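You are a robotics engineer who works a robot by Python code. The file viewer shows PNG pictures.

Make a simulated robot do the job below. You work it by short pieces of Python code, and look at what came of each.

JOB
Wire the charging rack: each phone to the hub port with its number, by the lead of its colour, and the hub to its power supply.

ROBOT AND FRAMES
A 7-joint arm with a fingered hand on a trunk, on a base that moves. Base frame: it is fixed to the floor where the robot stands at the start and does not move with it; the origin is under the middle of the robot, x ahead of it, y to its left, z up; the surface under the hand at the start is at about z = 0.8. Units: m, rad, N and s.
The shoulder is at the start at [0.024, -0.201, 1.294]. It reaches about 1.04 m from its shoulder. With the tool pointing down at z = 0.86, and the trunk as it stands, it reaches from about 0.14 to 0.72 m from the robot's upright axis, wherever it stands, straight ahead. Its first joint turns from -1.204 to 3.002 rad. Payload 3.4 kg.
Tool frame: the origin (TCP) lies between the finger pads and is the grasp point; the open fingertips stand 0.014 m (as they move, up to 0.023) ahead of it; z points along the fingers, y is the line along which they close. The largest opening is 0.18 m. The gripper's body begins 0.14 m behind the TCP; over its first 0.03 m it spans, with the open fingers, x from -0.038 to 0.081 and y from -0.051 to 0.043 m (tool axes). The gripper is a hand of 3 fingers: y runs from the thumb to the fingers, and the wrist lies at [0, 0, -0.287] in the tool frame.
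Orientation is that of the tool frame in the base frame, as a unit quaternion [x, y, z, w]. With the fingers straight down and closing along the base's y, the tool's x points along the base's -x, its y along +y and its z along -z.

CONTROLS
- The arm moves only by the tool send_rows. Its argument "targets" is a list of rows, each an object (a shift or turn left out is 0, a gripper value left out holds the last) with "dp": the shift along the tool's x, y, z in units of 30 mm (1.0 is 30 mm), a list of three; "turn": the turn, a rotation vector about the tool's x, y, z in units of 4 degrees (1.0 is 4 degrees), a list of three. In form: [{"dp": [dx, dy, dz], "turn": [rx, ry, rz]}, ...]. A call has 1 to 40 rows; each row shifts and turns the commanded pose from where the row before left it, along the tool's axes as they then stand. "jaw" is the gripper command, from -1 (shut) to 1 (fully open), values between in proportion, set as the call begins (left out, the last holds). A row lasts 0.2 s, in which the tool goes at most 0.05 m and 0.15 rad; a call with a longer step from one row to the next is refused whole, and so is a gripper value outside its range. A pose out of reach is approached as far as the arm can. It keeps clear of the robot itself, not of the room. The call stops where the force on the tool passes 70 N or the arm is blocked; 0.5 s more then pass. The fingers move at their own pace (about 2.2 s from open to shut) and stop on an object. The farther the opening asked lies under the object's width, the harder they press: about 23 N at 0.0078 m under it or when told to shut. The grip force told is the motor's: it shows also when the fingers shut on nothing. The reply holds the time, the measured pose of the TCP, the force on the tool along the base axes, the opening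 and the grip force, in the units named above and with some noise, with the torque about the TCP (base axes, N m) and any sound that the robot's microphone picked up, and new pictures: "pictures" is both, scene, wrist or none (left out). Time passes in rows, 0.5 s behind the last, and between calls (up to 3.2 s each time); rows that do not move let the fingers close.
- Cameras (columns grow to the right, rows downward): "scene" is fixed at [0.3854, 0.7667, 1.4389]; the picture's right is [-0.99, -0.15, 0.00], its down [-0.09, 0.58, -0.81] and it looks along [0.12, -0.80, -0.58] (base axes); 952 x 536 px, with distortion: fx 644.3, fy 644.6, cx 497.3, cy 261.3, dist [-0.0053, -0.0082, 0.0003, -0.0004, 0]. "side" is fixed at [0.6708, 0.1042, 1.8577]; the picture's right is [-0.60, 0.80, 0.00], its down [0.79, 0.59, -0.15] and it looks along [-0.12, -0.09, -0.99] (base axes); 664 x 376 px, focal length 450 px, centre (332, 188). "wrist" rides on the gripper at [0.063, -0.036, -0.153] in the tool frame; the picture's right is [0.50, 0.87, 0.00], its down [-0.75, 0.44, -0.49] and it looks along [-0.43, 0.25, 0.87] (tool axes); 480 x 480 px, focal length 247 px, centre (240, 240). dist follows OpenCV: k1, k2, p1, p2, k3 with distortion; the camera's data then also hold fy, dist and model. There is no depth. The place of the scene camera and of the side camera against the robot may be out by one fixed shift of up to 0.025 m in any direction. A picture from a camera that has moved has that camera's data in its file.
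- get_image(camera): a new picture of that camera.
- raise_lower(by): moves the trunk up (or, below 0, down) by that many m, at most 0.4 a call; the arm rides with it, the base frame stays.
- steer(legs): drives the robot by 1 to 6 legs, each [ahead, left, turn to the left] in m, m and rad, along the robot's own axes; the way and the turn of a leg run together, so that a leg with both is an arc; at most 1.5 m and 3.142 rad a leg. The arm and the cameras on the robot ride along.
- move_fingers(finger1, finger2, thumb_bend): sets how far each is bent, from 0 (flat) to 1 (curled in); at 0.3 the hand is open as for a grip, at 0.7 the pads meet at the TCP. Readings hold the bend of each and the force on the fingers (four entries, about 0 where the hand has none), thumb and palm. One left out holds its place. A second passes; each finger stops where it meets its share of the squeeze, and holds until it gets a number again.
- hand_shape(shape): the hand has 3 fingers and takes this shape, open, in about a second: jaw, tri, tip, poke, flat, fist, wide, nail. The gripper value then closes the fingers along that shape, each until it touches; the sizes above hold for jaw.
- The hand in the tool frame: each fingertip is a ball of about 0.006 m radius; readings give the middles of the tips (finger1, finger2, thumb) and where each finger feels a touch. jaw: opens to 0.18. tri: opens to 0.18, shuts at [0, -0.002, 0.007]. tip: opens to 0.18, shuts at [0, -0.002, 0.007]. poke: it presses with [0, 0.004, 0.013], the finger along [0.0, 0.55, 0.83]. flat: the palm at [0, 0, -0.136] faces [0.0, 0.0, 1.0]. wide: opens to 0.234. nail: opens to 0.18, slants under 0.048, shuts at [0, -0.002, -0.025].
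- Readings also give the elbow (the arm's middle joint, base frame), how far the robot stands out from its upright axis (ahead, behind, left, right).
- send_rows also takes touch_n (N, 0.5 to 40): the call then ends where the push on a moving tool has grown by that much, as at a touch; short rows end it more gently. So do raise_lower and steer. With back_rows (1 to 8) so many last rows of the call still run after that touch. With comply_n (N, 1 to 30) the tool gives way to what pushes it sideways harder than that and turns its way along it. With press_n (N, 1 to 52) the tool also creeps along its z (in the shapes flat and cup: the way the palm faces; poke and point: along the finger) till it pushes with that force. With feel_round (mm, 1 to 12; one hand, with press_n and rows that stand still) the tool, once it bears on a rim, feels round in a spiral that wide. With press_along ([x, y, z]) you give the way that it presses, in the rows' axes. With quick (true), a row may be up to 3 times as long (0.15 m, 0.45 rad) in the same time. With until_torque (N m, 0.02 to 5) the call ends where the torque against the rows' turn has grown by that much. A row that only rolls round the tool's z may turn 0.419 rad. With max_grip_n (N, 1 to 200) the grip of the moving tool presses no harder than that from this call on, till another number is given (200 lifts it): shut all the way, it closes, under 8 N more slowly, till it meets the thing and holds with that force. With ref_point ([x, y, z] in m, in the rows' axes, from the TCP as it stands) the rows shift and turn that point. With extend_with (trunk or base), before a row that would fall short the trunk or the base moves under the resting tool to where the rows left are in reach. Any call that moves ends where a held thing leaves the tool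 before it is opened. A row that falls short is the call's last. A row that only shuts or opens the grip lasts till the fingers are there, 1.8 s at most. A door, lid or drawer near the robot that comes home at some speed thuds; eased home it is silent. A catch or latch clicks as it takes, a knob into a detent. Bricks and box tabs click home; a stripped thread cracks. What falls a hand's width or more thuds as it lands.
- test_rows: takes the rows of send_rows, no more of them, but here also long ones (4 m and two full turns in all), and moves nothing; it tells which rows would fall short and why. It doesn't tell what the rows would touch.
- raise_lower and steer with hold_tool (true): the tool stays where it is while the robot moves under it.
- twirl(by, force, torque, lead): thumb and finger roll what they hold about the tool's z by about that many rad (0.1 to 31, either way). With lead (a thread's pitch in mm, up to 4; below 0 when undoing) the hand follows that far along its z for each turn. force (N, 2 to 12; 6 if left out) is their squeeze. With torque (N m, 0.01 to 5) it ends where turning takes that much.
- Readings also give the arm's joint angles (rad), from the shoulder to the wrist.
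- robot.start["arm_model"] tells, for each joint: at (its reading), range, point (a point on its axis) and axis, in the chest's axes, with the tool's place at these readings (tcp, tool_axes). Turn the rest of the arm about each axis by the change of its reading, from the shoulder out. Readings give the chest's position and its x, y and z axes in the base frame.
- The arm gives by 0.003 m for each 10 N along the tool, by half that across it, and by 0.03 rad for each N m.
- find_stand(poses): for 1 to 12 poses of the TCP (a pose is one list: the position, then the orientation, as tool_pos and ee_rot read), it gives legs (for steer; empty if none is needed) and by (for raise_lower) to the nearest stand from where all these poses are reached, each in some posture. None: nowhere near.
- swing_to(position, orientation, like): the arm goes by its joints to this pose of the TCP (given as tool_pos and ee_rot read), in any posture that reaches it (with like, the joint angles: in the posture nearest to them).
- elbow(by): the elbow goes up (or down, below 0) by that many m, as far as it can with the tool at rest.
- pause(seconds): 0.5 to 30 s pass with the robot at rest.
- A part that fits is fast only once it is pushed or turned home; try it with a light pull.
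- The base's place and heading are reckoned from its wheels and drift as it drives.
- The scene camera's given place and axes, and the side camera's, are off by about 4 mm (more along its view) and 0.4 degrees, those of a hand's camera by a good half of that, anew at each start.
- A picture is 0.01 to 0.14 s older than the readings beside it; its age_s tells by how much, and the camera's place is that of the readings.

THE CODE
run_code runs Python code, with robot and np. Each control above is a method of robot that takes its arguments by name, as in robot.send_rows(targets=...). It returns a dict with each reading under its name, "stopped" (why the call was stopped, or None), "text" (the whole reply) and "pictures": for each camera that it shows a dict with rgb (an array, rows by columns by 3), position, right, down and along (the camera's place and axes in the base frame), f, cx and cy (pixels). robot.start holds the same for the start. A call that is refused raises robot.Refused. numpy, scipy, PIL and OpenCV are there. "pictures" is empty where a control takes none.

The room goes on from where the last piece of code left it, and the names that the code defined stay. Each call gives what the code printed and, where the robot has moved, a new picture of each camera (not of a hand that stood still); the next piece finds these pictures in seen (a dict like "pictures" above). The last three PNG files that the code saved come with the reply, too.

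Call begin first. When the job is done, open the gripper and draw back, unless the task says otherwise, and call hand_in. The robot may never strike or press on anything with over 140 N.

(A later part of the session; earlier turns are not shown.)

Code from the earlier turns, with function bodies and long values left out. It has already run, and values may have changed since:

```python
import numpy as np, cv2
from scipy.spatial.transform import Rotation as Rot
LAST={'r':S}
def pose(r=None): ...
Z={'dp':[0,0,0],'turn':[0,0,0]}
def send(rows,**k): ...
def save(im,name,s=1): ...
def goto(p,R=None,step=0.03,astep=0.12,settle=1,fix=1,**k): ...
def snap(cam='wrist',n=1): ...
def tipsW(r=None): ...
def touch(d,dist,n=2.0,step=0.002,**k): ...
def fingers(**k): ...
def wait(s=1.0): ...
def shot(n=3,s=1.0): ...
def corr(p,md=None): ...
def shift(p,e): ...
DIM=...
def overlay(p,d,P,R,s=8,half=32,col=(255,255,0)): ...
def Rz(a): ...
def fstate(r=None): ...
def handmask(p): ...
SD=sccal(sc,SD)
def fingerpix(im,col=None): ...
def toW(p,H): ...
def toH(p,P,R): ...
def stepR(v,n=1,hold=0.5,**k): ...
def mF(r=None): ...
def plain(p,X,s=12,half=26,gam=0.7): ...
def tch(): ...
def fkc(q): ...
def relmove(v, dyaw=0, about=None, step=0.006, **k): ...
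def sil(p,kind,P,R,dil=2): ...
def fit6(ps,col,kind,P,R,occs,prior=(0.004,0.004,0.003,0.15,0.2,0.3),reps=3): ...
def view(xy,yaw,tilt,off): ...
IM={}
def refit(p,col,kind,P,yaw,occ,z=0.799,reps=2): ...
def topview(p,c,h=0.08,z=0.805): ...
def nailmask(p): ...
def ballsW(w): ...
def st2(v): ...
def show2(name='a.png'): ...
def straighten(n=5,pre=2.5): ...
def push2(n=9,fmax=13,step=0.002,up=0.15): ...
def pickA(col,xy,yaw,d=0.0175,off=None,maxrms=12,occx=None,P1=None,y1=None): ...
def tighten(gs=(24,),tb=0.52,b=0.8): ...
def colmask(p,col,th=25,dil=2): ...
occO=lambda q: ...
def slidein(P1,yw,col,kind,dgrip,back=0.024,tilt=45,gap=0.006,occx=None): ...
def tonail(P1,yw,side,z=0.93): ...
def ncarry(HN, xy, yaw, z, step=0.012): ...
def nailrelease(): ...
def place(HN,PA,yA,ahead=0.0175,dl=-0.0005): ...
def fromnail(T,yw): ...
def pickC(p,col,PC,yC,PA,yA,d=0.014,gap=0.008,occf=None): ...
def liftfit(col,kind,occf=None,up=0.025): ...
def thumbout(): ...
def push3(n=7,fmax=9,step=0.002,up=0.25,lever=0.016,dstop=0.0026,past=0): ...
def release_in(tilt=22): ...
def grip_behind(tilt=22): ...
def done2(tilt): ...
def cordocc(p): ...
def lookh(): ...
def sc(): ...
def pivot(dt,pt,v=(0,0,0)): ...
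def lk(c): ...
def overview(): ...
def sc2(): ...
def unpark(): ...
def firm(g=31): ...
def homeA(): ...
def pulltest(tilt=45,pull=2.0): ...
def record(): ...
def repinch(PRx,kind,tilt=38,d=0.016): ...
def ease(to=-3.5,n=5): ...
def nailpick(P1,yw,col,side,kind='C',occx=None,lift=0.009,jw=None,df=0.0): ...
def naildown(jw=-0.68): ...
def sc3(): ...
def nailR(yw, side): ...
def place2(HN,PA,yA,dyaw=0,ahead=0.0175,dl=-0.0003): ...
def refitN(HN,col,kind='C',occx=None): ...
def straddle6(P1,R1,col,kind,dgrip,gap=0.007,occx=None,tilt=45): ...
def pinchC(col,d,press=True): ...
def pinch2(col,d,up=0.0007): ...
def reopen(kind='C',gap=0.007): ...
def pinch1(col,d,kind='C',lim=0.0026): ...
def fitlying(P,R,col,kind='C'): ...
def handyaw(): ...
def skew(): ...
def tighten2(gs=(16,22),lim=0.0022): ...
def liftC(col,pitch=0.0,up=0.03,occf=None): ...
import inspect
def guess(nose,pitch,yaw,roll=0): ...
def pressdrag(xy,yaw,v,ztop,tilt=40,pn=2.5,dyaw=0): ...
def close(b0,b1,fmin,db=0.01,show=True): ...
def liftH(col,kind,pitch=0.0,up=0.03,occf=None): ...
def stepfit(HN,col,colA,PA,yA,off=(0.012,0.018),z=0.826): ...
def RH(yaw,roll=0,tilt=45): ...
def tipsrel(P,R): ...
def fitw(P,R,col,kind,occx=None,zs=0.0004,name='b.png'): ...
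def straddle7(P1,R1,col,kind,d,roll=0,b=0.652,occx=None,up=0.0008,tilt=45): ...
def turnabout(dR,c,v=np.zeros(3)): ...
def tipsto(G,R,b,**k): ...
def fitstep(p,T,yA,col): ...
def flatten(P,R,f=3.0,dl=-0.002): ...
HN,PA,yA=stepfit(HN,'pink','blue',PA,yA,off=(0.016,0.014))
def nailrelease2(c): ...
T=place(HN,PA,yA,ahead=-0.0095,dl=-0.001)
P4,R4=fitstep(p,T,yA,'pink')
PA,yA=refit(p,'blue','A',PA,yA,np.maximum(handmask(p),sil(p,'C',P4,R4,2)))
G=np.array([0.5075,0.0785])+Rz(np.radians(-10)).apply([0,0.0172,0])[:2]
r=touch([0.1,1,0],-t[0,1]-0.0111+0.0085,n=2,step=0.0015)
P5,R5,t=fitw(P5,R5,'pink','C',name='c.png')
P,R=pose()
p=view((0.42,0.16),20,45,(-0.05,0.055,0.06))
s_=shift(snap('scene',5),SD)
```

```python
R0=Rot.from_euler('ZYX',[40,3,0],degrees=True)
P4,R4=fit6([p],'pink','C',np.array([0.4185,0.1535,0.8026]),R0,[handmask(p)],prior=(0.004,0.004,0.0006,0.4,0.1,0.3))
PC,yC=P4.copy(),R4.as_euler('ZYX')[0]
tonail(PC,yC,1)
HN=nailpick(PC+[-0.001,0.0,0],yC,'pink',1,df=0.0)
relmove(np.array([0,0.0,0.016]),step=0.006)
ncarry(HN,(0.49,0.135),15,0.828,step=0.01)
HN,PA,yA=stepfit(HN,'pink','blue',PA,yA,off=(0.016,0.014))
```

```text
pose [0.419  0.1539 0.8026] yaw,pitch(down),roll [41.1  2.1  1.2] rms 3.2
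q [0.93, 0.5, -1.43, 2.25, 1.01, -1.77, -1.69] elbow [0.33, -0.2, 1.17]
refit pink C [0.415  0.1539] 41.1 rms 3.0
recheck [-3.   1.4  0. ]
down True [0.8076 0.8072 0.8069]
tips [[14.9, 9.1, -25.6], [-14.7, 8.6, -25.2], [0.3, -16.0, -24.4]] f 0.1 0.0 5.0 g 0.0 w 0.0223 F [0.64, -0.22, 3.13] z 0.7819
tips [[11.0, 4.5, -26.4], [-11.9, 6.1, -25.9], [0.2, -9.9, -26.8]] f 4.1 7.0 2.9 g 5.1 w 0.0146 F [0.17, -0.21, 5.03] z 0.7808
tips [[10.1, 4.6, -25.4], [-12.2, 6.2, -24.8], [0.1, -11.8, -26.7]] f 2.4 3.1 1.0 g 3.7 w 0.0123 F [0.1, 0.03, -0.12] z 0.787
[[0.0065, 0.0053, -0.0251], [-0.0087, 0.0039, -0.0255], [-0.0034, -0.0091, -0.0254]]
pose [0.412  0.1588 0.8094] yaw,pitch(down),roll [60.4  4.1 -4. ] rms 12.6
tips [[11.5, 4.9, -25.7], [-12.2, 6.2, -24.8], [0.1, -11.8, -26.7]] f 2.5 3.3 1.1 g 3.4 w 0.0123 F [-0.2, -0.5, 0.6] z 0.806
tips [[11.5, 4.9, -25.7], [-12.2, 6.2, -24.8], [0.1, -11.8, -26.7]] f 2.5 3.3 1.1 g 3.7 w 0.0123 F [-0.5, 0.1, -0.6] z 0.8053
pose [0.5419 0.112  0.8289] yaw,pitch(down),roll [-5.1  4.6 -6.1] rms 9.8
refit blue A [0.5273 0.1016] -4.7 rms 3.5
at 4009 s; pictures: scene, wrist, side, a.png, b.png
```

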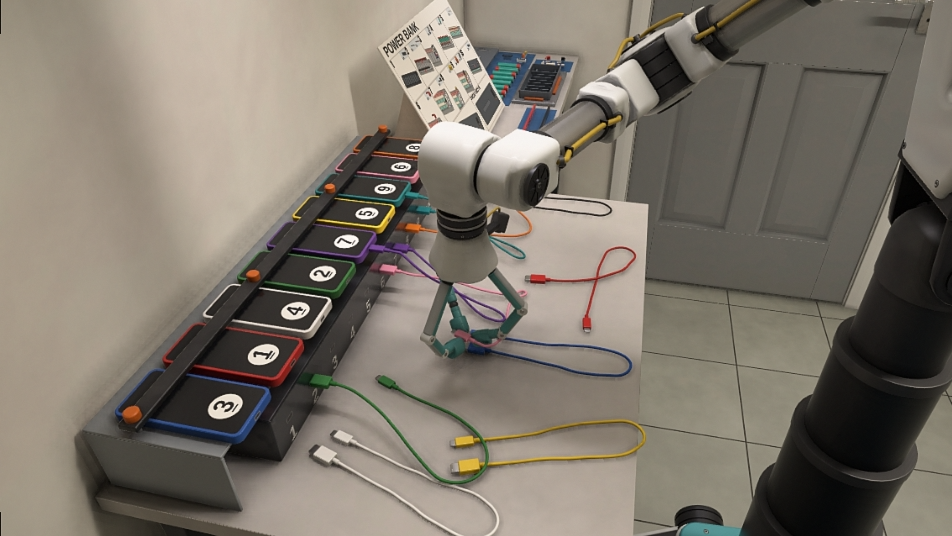

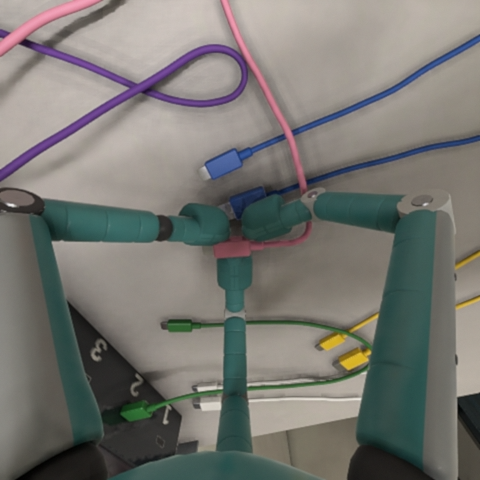

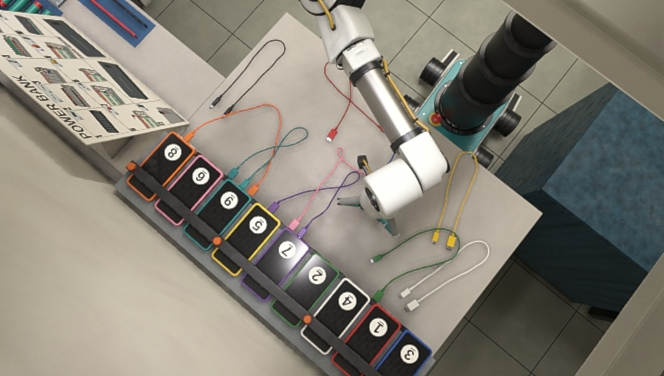

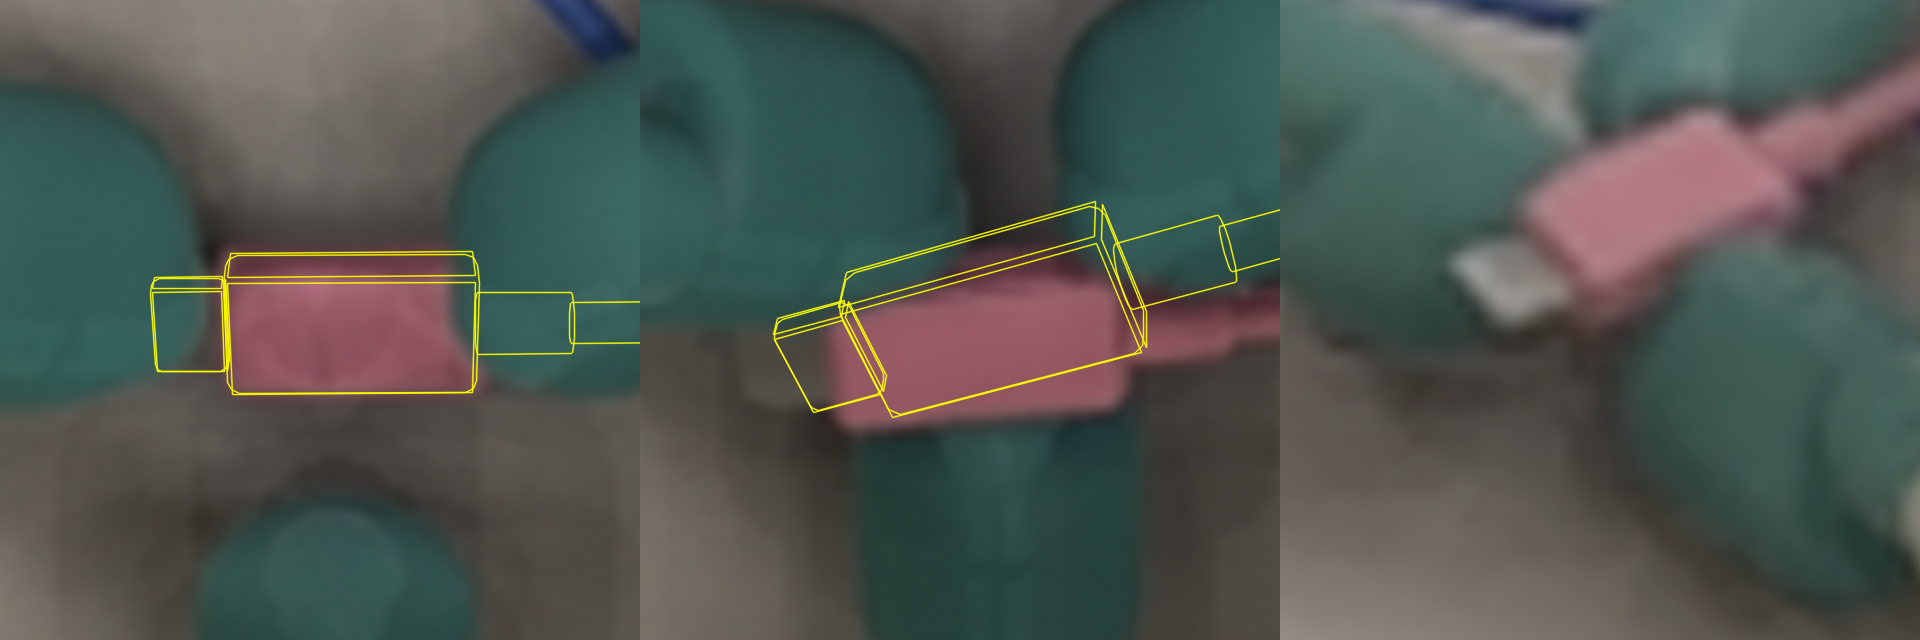

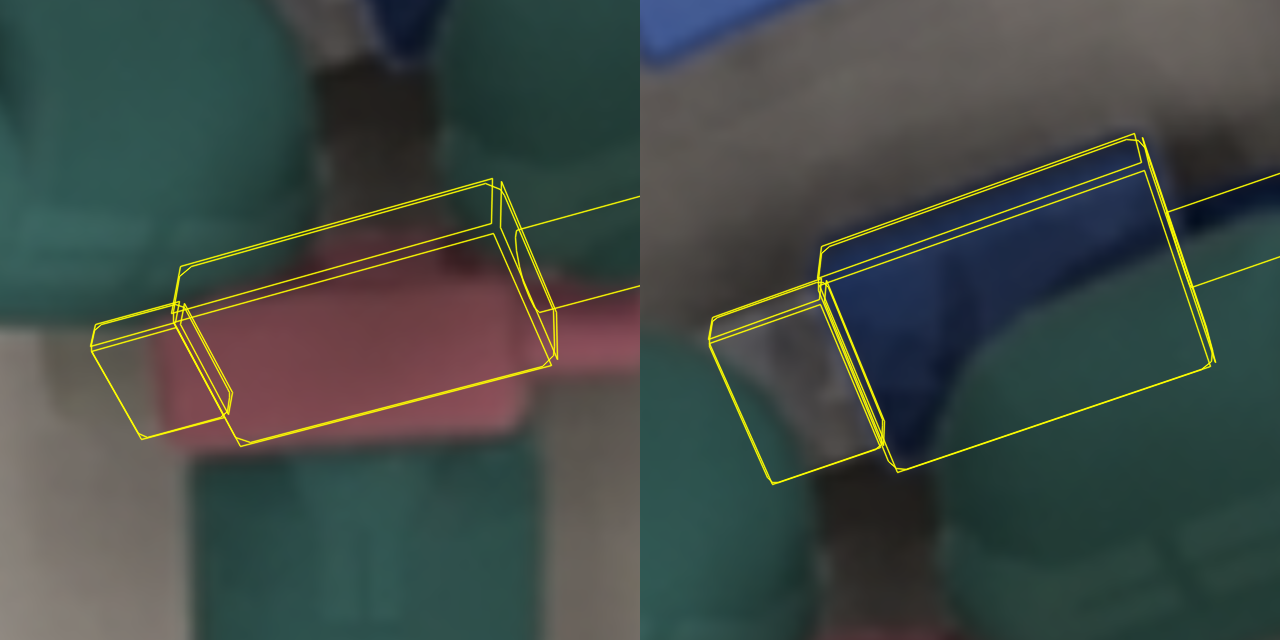

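```python
q=corr(shot(3,0.5));s_=shift(snap('scene',5),SD);P0,R0=toW(q,HN)
best=[]
for roll in (15,35):
    Rg=Rot.from_euler('ZYX',[-19,0,roll],degrees=True);c=P0+R0.apply([-0.0106,0,0]);Pg=c+Rg.apply([0.012,0,0])+[0,0.002,0.002]
    P1,R1=fit6([q],'pink','C',Pg,Rg,[fingerpix(q['rgb'])],prior=(0.004,0.004,0.002,0.4,0.15,0.3))
    P1,R1=fit6([q,s_],'pink','C',P1,R1,[fingerpix(q['rgb']),fingerpix(s_['rgb'])],prior=(0.004,0.004,0.002,0.4,0.15,0.3));best.append((P1,R1))
print(tipsW().round(4))
save(np.hstack([overlay(q,DIM['C'],*best[0],10,32),overlay(q,DIM['C'],*best[1],10,32),overlay(s_,DIM['C'],*best[1],16,20)]),'a.png')
```

```text
pose [0.5432 0.1094 0.8315] yaw,pitch(down),roll [-22.5  -1.7  -8.1] rms 3.7
pose [0.5427 0.1083 0.8334] yaw,pitch(down),roll [-22.5  -1.8  -8.6] rms 4.1
pose [0.5441 0.1118 0.8309] yaw,pitch(down),roll [-17.7  -0.5  61.7] rms 4.5
pose [0.5431 0.1106 0.8351] yaw,pitch(down),roll [-17.5  -4.8  73.7] rms 5.0
[[0.5163 0.1057 0.8311]
 [0.535  0.1203 0.8302]
 [0.5352 0.0985 0.8321]]
at 4010 s; pictures: scene, wrist, side, a.png
```

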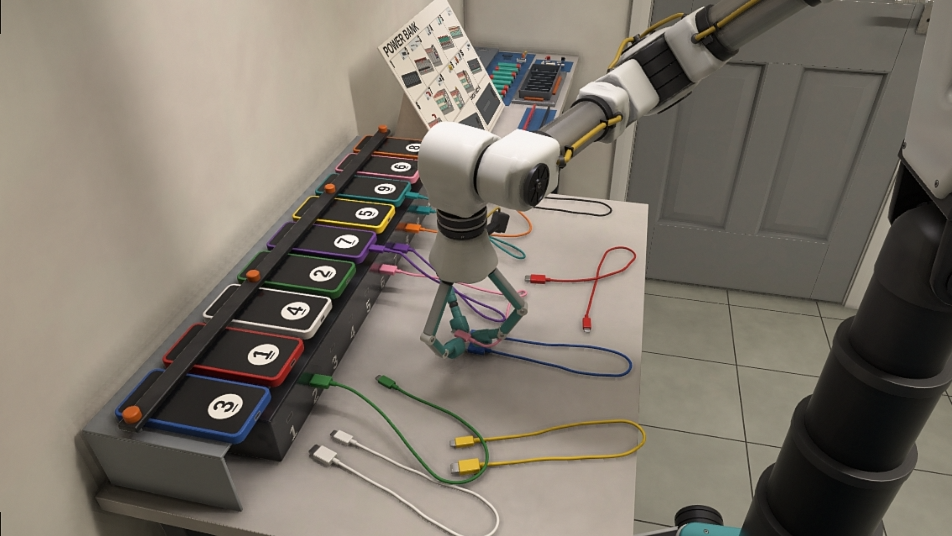

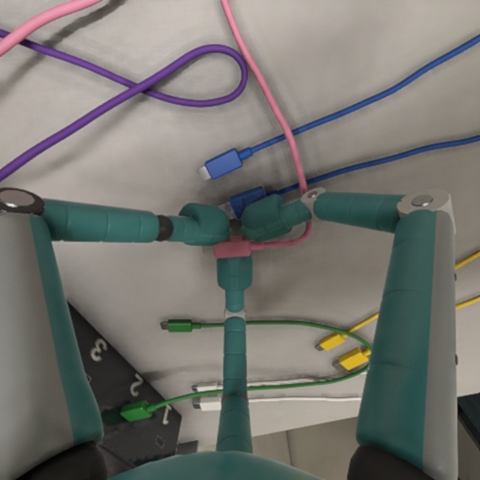

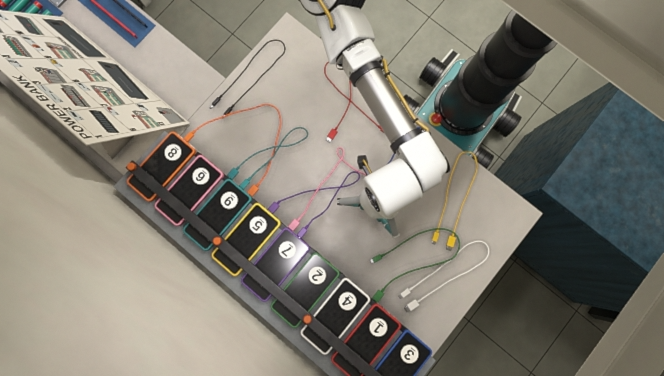

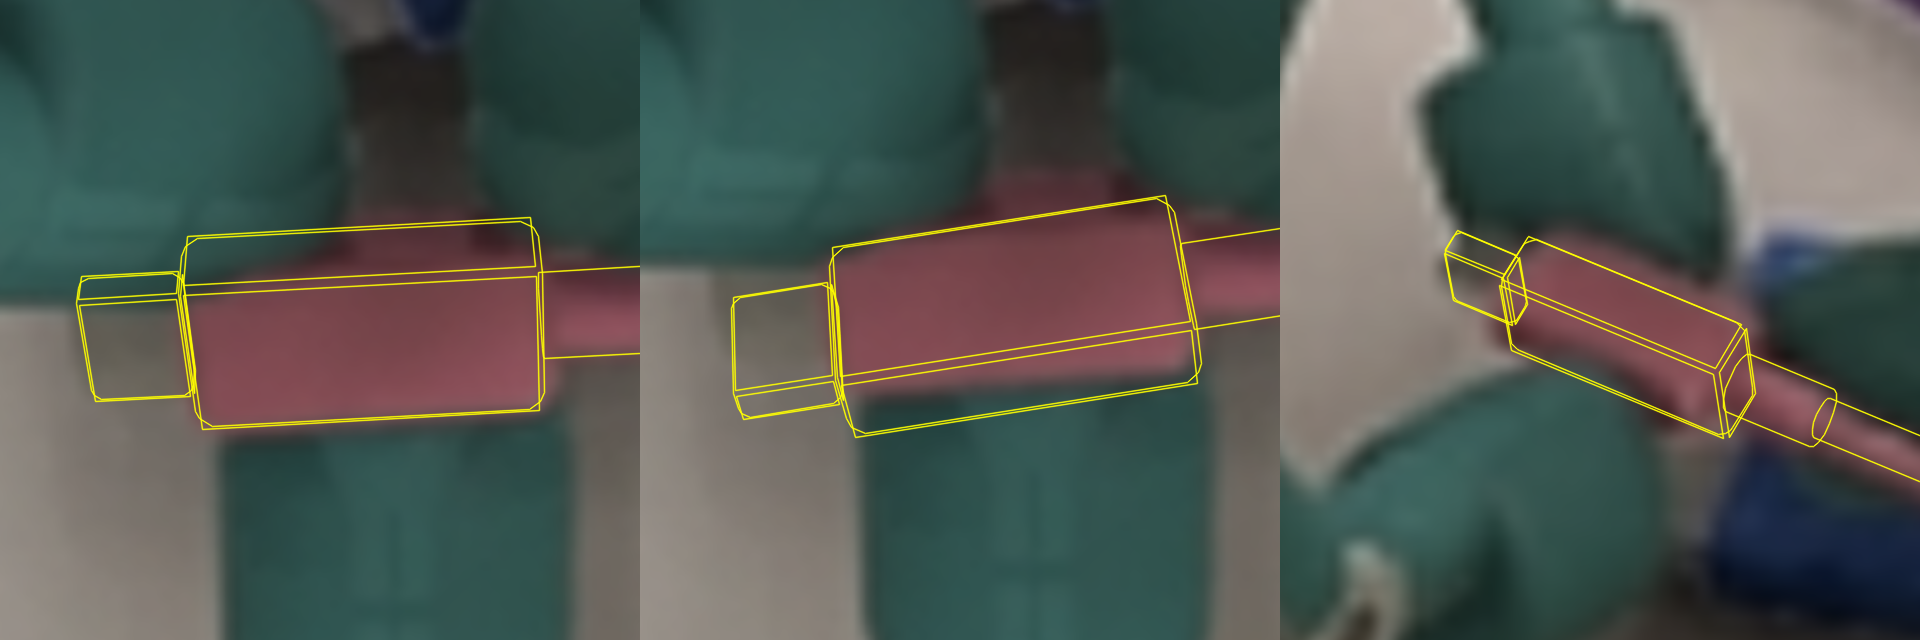

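```python
Pn,Rn=fit6([q],'pink','C',np.array([0.5432,0.1094,0.8312]),Rot.from_euler('ZYX',[-22.5,-1,0],degrees=True),[fingerpix(q['rgb'])],prior=(0.003,0.003,0.0006,0.1,0.05,0.2));HN=toH(q,Pn,Rn)
ncarry(HN,(PA+Rz(yA).apply([0.012,0.016,0]))[:2],np.degrees(yA),0.828,step=0.006)
q=corr(shot(3,0.5));PA,yA=refit(q,'blue','A',PA,yA,np.maximum(nailmask(q),sil(q,'C',*toW(q,HN),2)),reps=3)
def nailrelease2(c,jw=-0.70):
    r=touch([0,0,-1],0.012,n=0.8,step=0.0008);F=mF(wait(0.5));print('on step',r['stopped'] is not None,tipsW()[:,2].round(4));fstate()
    stepR([0,0,0.0008]);ims=[plain(corr(shot(1,0.5)),c,8,40)]
    send([Z]*5,jaw=jw);fstate();ims.append(plain(corr(shot(1,0.5)),c,8,40))
    P,R=pose();goto(P+[0,0,0.010],R,fix=0,step=0.002);ims.append(plain(corr(shot(1,0.5)),c,8,40));P,R=pose();goto(P+[0,0,0.03],R,fix=0,step=0.008);save(np.hstack(ims),'b.png')
T=place(HN,PA,yA,ahead=-0.0105,dl=0.0005);save(IM['pl'],'c.png')
```

```text
pose [0.5432 0.1094 0.8312] yaw,pitch(down),roll [-22.7  -1.8  -4. ] rms 3.7
tips [[11.5, 4.9, -25.7], [-12.2, 6.2, -24.8], [0.1, -11.8, -26.7]] f 2.3 3.3 1.2 g 3.9 w 0.0123 F [1.4, -1.0, 0.2] z 0.8036
refit blue A [0.5271 0.1032] -3.6 rms 3.8
tips [[11.5, 4.9, -25.7], [-12.2, 6.2, -24.8], [0.1, -11.8, -26.7]] f 2.4 3.4 1.2 g 3.7 w 0.0123 F [0.1, 0.0, 0.0] z 0.7919
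off [-0.9  0.4  0. ]
at 4015 s; pictures: scene, wrist, side, c.png
```

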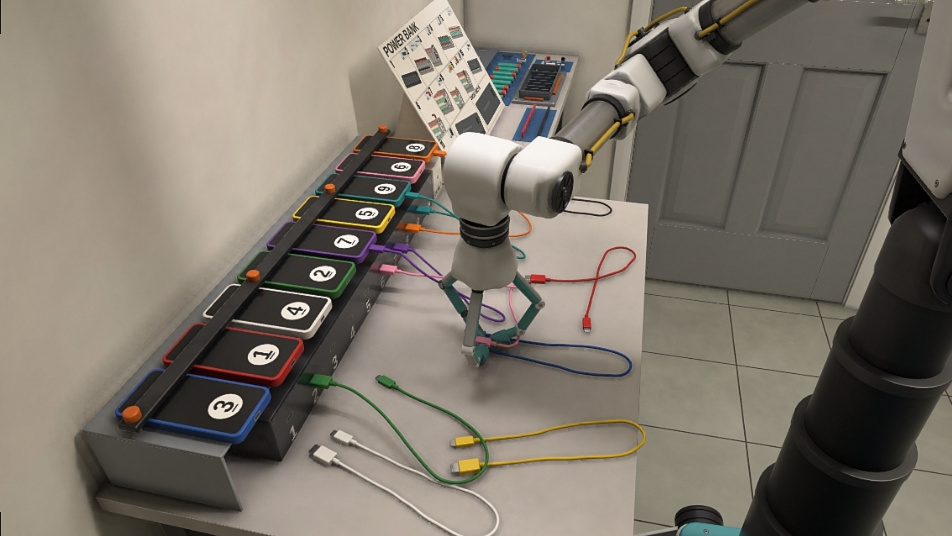

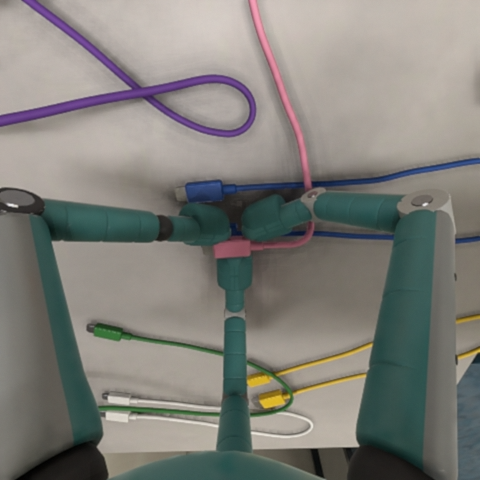

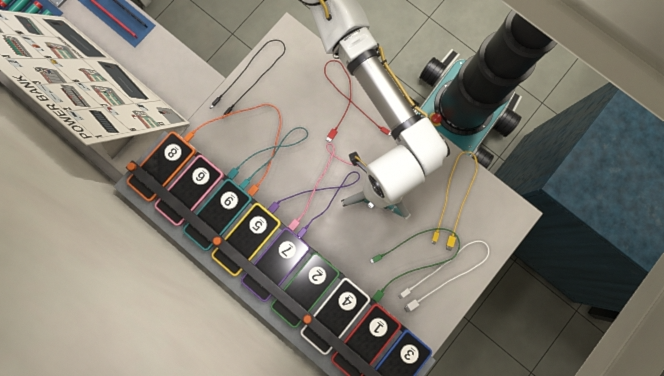

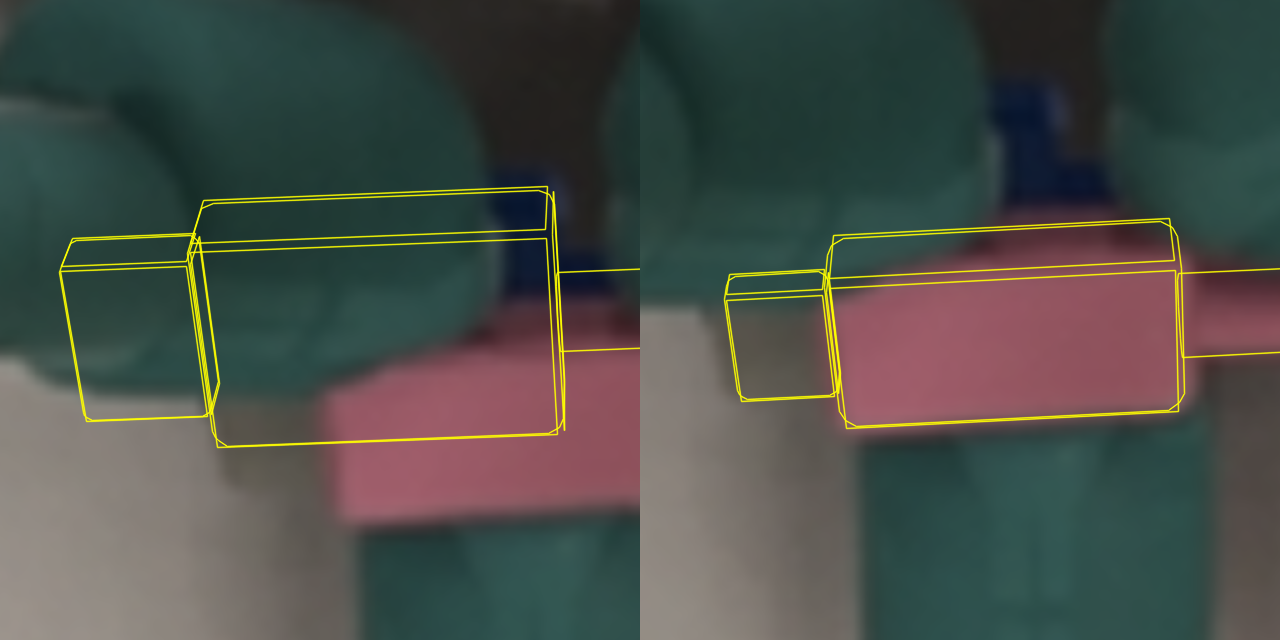

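```python
nailrelease2(np.r_[T[:2],0.81]-[0.01,0,0]);p=fromnail(T,yA)
P4,R4=fitstep(p,T,yA,'pink')
PA,yA=refit(p,'blue','A',PA,yA,np.maximum(handmask(p),sil(p,'C',P4,R4,2)));print((Rz(-yA).apply(P4-PA)*1000).round(1))
```

```text
on step True [0.8152 0.8141 0.8161]
tips [[11.5, 4.9, -25.7], [-12.2, 6.2, -24.8], [0.1, -11.8, -26.7]] f 2.4 3.8 1.5 g 3.1 w 0.0124 F [0.13, 0.69, 0.36] z 0.7894
tips [[17.1, 8.7, -25.0], [-16.9, 9.1, -23.7], [-0.2, -19.7, -25.0]] f 0.1 0.0 0.1 g 0.1 w 0.0268 F [0.02, 0.03, 0.11] z 0.7894
pose [0.5176 0.1031 0.8101] yaw,pitch(down),roll [-4.8 -7.8 -6.8] rms 6.5
pose [0.5178 0.1032 0.81  ] yaw,pitch(down),roll [-4.9 -9.2 -8.5] rms 6.5
refit blue A [0.5273 0.1004] -5.0 rms 3.1
[-9.8  1.9  7.5]
at 4036 s; pictures: scene, wrist, side, b.png, a.png, c.png
```

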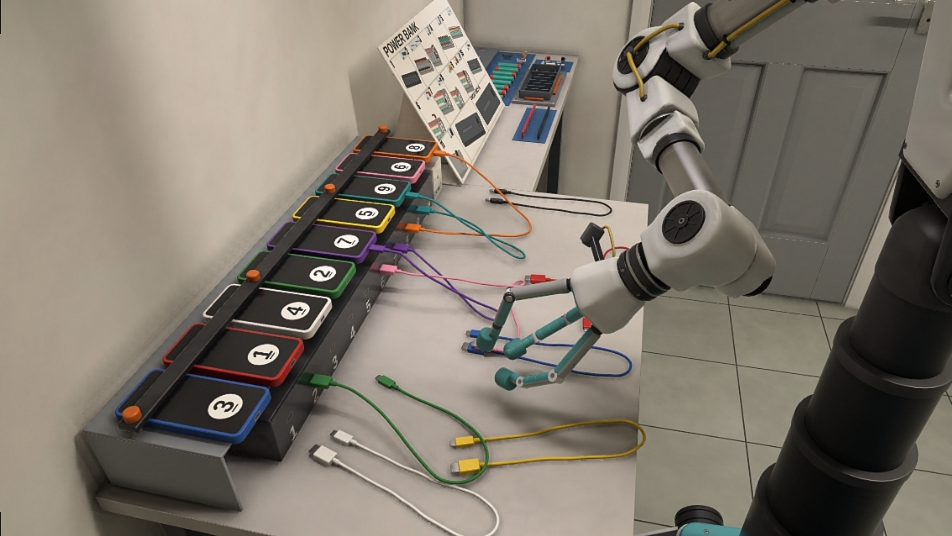

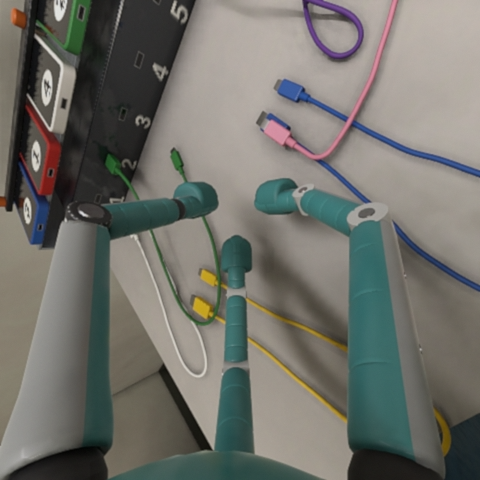

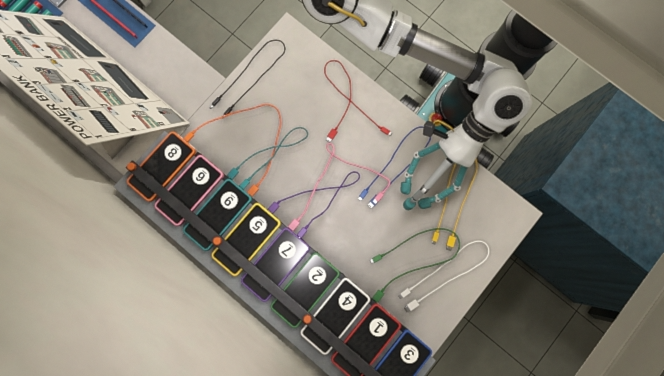

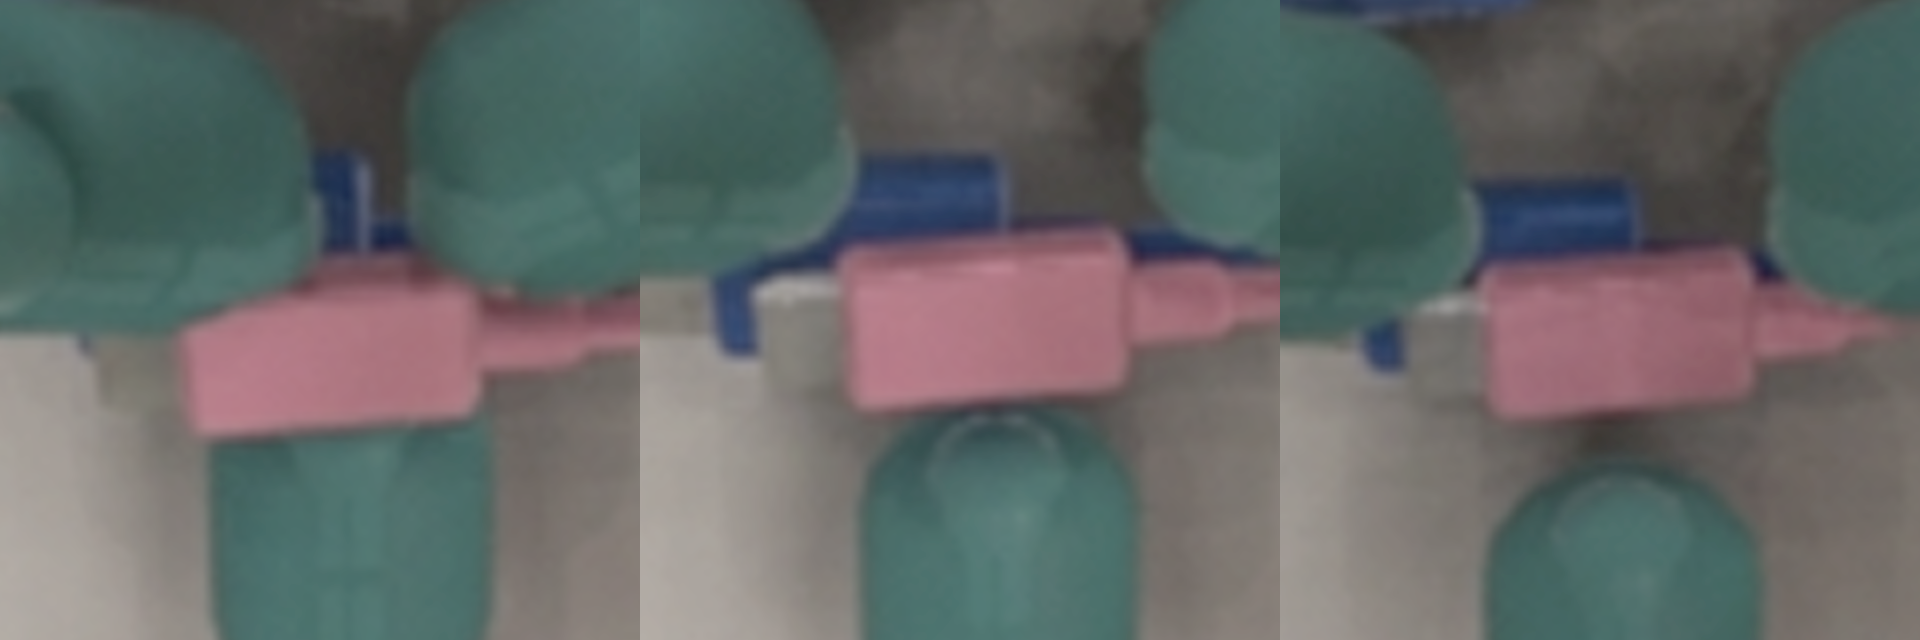

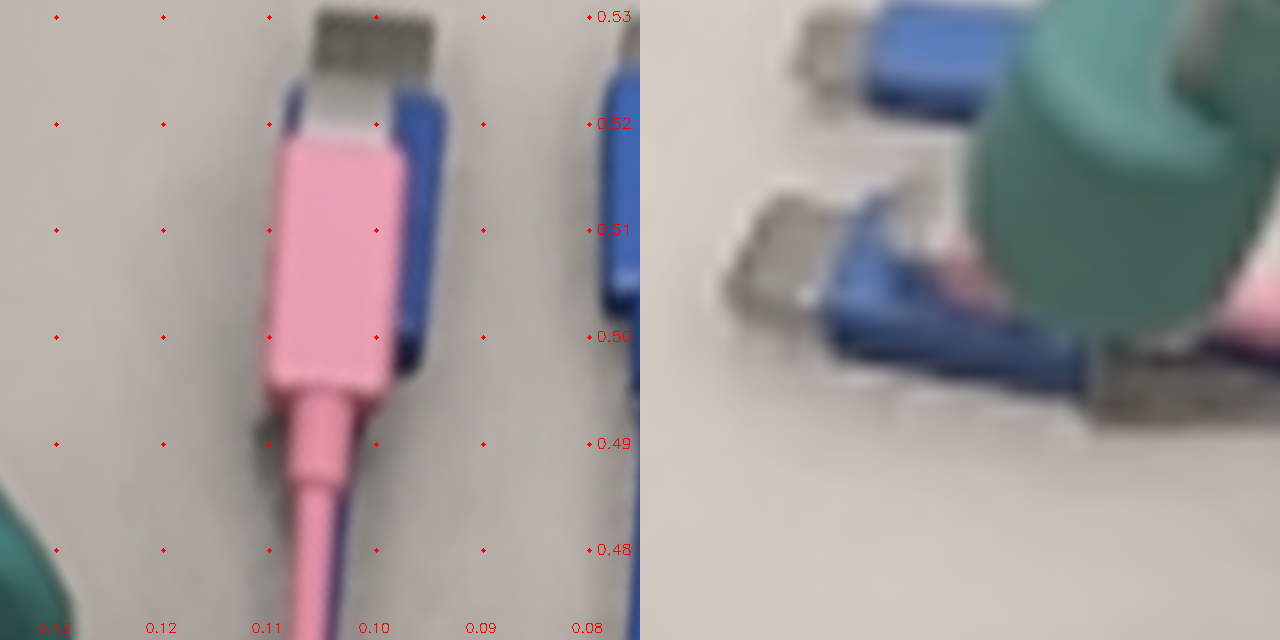

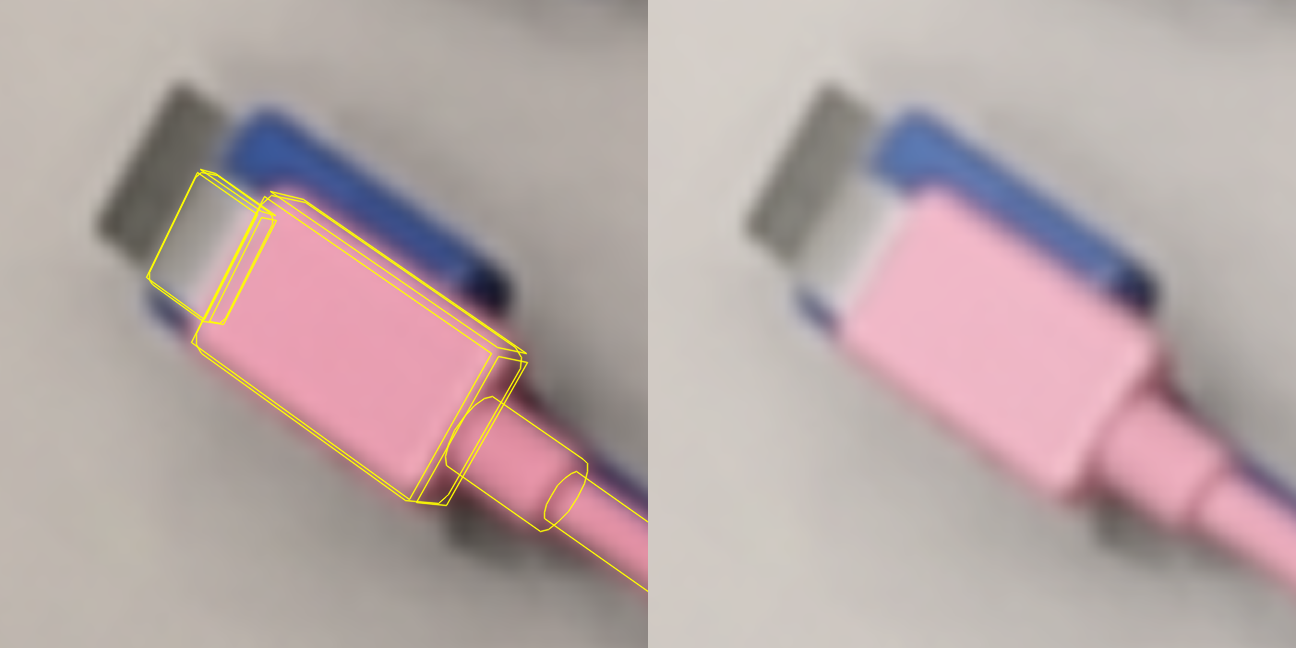

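```python
P4,R4=fit6([p],'pink','C',np.array([0.5178,0.1032,0.8096]),Rz(np.radians(-5)),[handmask(p)],prior=(0.004,0.004,0.0004,0.05,0.03,0.3))
src=inspect.getsource(straddle7).replace('max_grip_n=10','max_grip_n=24');exec(src)
P5,R5,t=straddle7(P4,R4,'pink','C',0.0175,roll=0,b=0.656,tilt=36,up=0.0008);fstate();print(LAST['r'].get('touch'))
```

```text
pose [0.5175 0.1031 0.8098] yaw,pitch(down),roll [-4.8 -2.4 -2.6] rms 6.3
down True [0.8069 0.807  0.9138]
pose [0.5166 0.1047 0.8097] yaw,pitch(down),roll [-3.7 -5.1  1.4] rms 5.6
tips in plug frame [[-19.7, -15.5, 0.6], [-19.0, 15.5, -0.5]] tip z [0.8073 0.8071]
tips [[15.1, 8.9, 7.3], [-16.0, 8.9, 7.7], [-0.4, -138.5, -15.5]] f 0.0 0.0 0.0 g 0.0 w 0.1343 F [-0.09, -0.08, 0.14] z 0.8185
None
at 4047 s; pictures: scene, wrist, side, b.png
```

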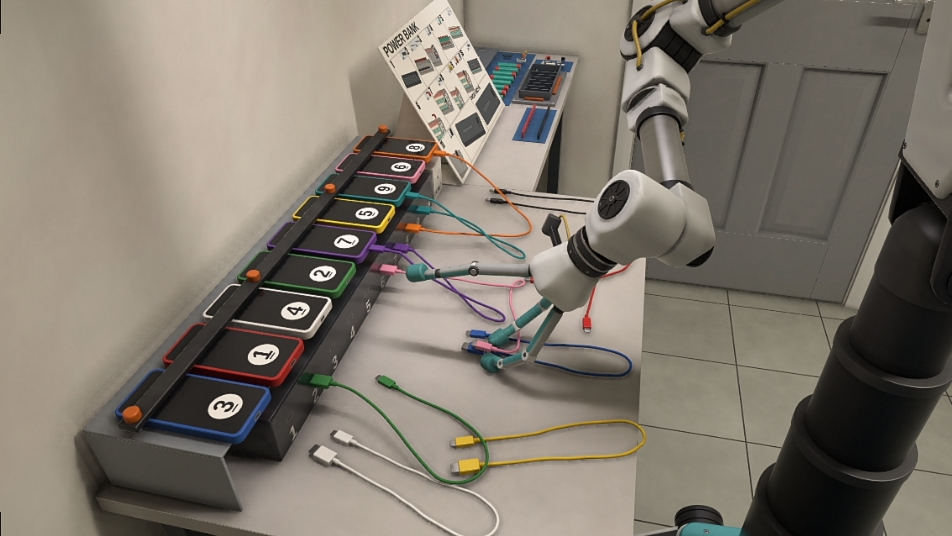

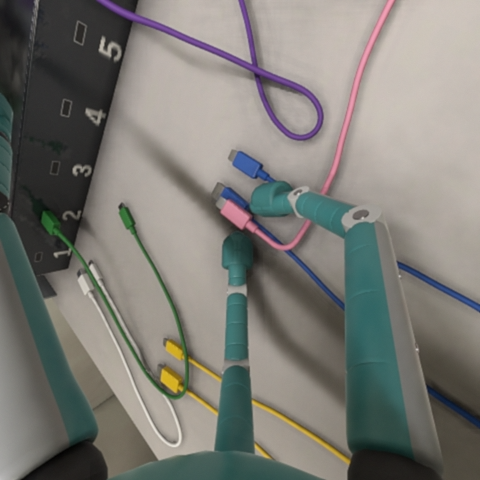

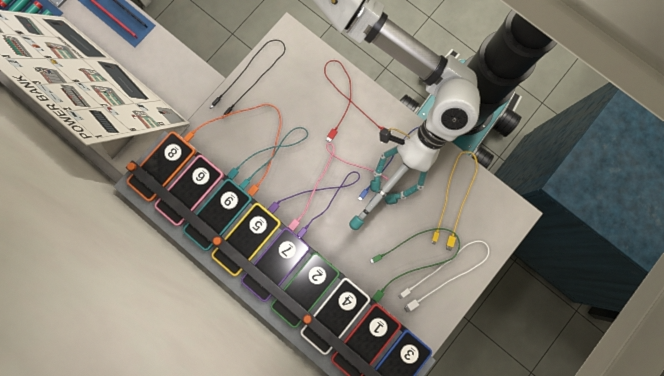

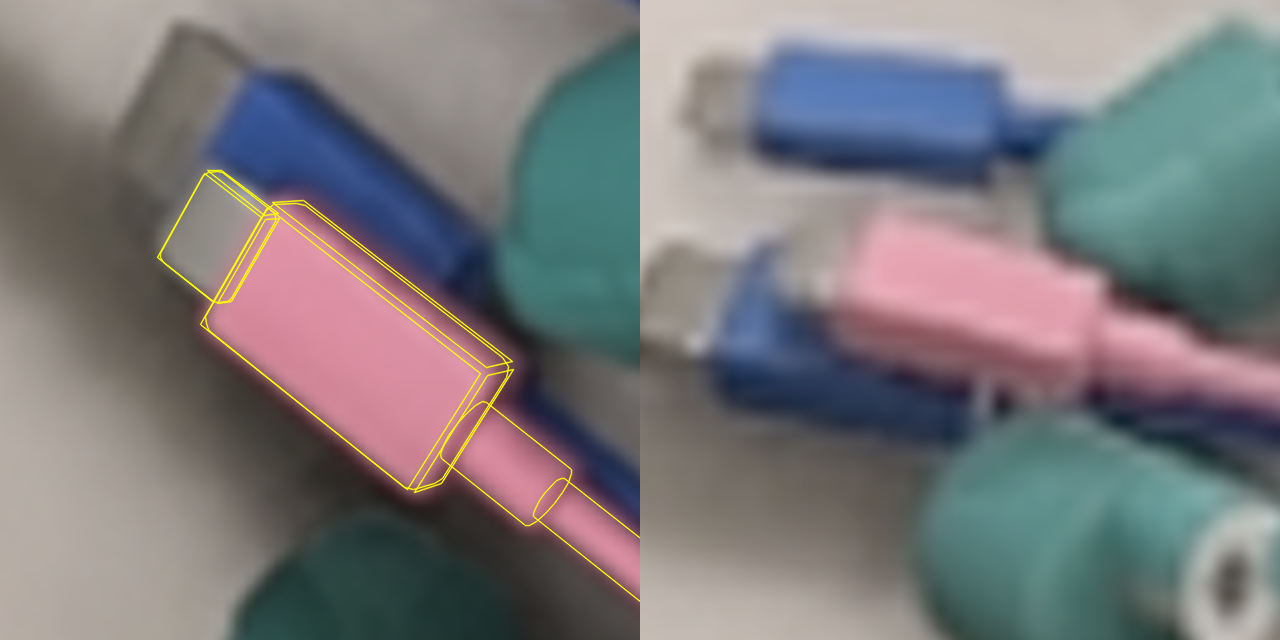

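```python
relmove(np.array([0.0003,0,0.0007]));wait(0.5)
close(0.670,0.684,2.5,db=0.012);tch();tch();fstate()
P5,R5,t=fitw(P5,R5,'pink','C',zs=0.001)
```

```text
0.67 [[12.3, 7.0, 7.5], [-11.6, 7.7, 7.7]] [0.1, 0.1] [0.67, 0.67] [0.8107 0.8102]
0.682 [[9.6, 5.1, 6.9], [-10.0, 4.6, 7.9]] [3.9, 4.0] [0.68, 0.68] [0.8123 0.8118]
   touch [[6.0, 5.6, 7.1], [-5.8, 5.0, 7.3]] below centre [ 0.4 -0.3] tip z [0.8123 0.8118]
   touch [[5.8, 4.6, 7.2], [-6.1, 5.2, 6.7]] below centre [-0.  -0.6] tip z [0.8123 0.8118]
tips [[9.6, 5.1, 6.9], [-10.0, 4.6, 7.9], [-0.4, -138.5, -15.5]] f 4.1 4.1 0.0 g 3.6 w 0.1299 F [0.38, 0.32, 0.1] z 0.8209
pose [0.5165 0.1041 0.8104] yaw,pitch(down),roll [-2.6 -5.5  0.8] rms 5.8
tips in plug frame [[-16.6, -8.8, 4.4], [-15.0, 10.7, 3.5]] tip z [0.8122 0.8117]
at 4054 s; pictures: scene, wrist, side, b.png
```

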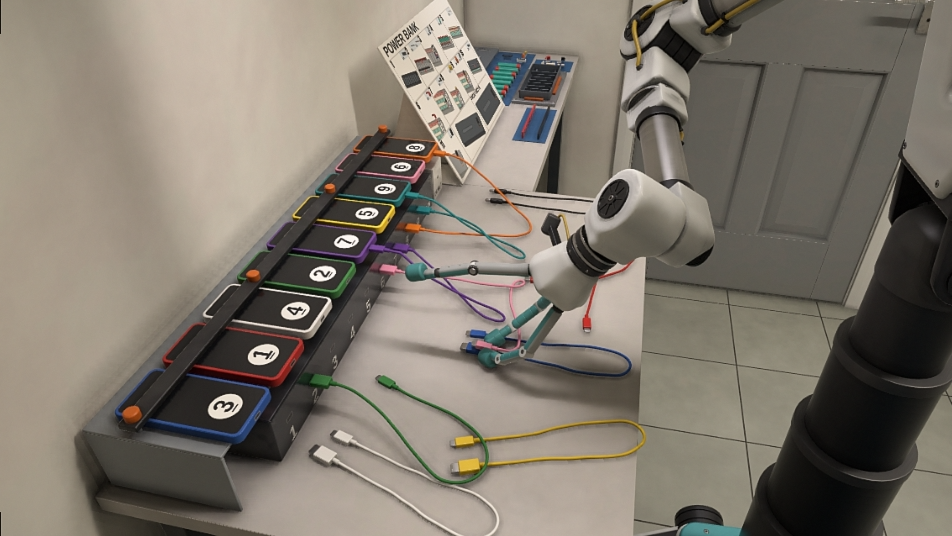

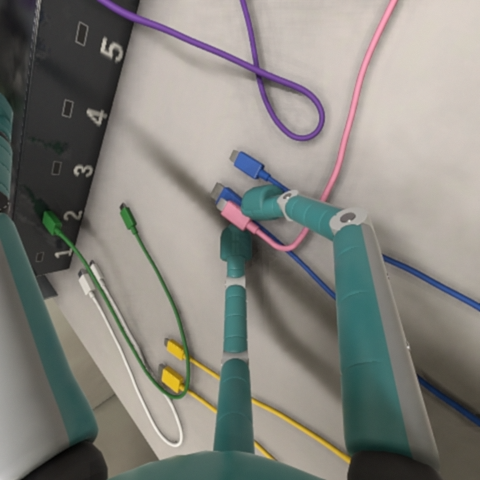

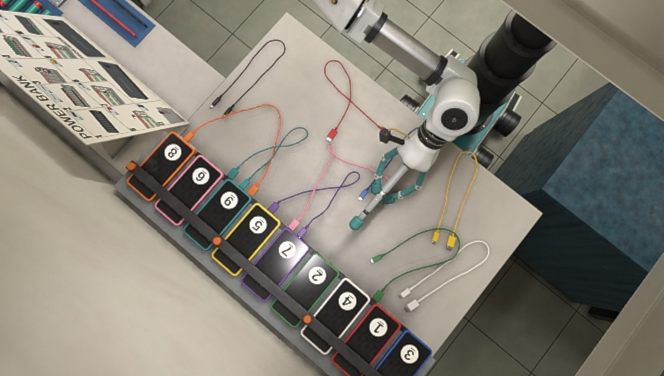

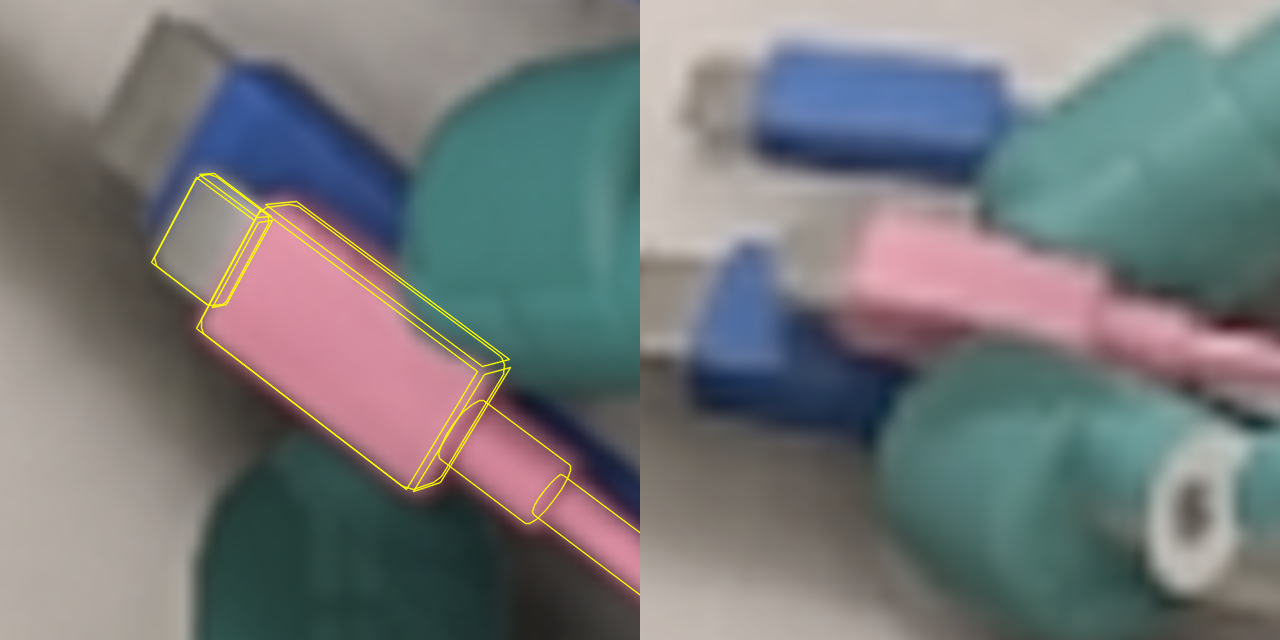

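```python
fingers(finger1=0.666,finger2=0.666);z0=pose()[0][2]
def setz(z,tol=0.0005,v=(0,0)):
    for i in range(4):
        e=z-pose()[0][2]
        if abs(e)<tol and (i or not np.any(v)): break
        relmove(np.r_[v if i==0 else (0,0),np.clip(e*0.8,-0.003,0.003)]);wait(0.5)
    print('z',round(pose()[0][2],4),'wanted',round(z,4))
setz(z0-0.0017,v=(-0.001,0));fstate()
close(0.673,0.684,2.5,db=0.010);tch();tch();fstate()
P5,R5,t=fitw(P5,R5,'pink','C',zs=0.001)
```

```text
z 0.8192 wanted 0.8192
tips [[13.9, 7.0, 6.8], [-14.0, 7.7, 7.5], [-0.4, -138.5, -15.5]] f 0.0 0.0 0.0 g 0.1 w 0.1326 F [0.13, -0.11, -0.17] z 0.8192
0.673 [[12.0, 5.8, 6.0], [-12.0, 6.7, 7.3]] [0.1, 0.2] [0.67, 0.67] [0.8108 0.8093]
0.683 [[9.2, 4.7, 8.0], [-11.1, 6.7, 6.6]] [4.3, 4.3] [0.68, 0.67] [0.8099 0.8098]
   touch [[5.4, 5.3, 6.9], [-7.2, 6.2, 7.2]] below centre [-0.5  0.1] tip z [0.8099 0.8098]
   touch [[5.1, 4.8, 6.9], [-7.0, 6.5, 7.1]] below centre [-0.8  0.3] tip z [0.8099 0.8098]
tips [[9.2, 4.7, 8.0], [-11.1, 6.7, 6.6], [-0.4, -138.5, -15.5]] f 4.4 4.5 0.0 g 4.5 w 0.13 F [0.07, 0.09, 0.19] z 0.8191
pose [0.5167 0.1064 0.8113] yaw,pitch(down),roll [-1.  -5.3 -4.2] rms 7.0
tips in plug frame [[-17.5, -11.5, 0.1], [-18.6, 8.8, 1.7]] tip z [0.8099 0.8098]
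at 4063 s; pictures: scene, wrist, side, b.png
```

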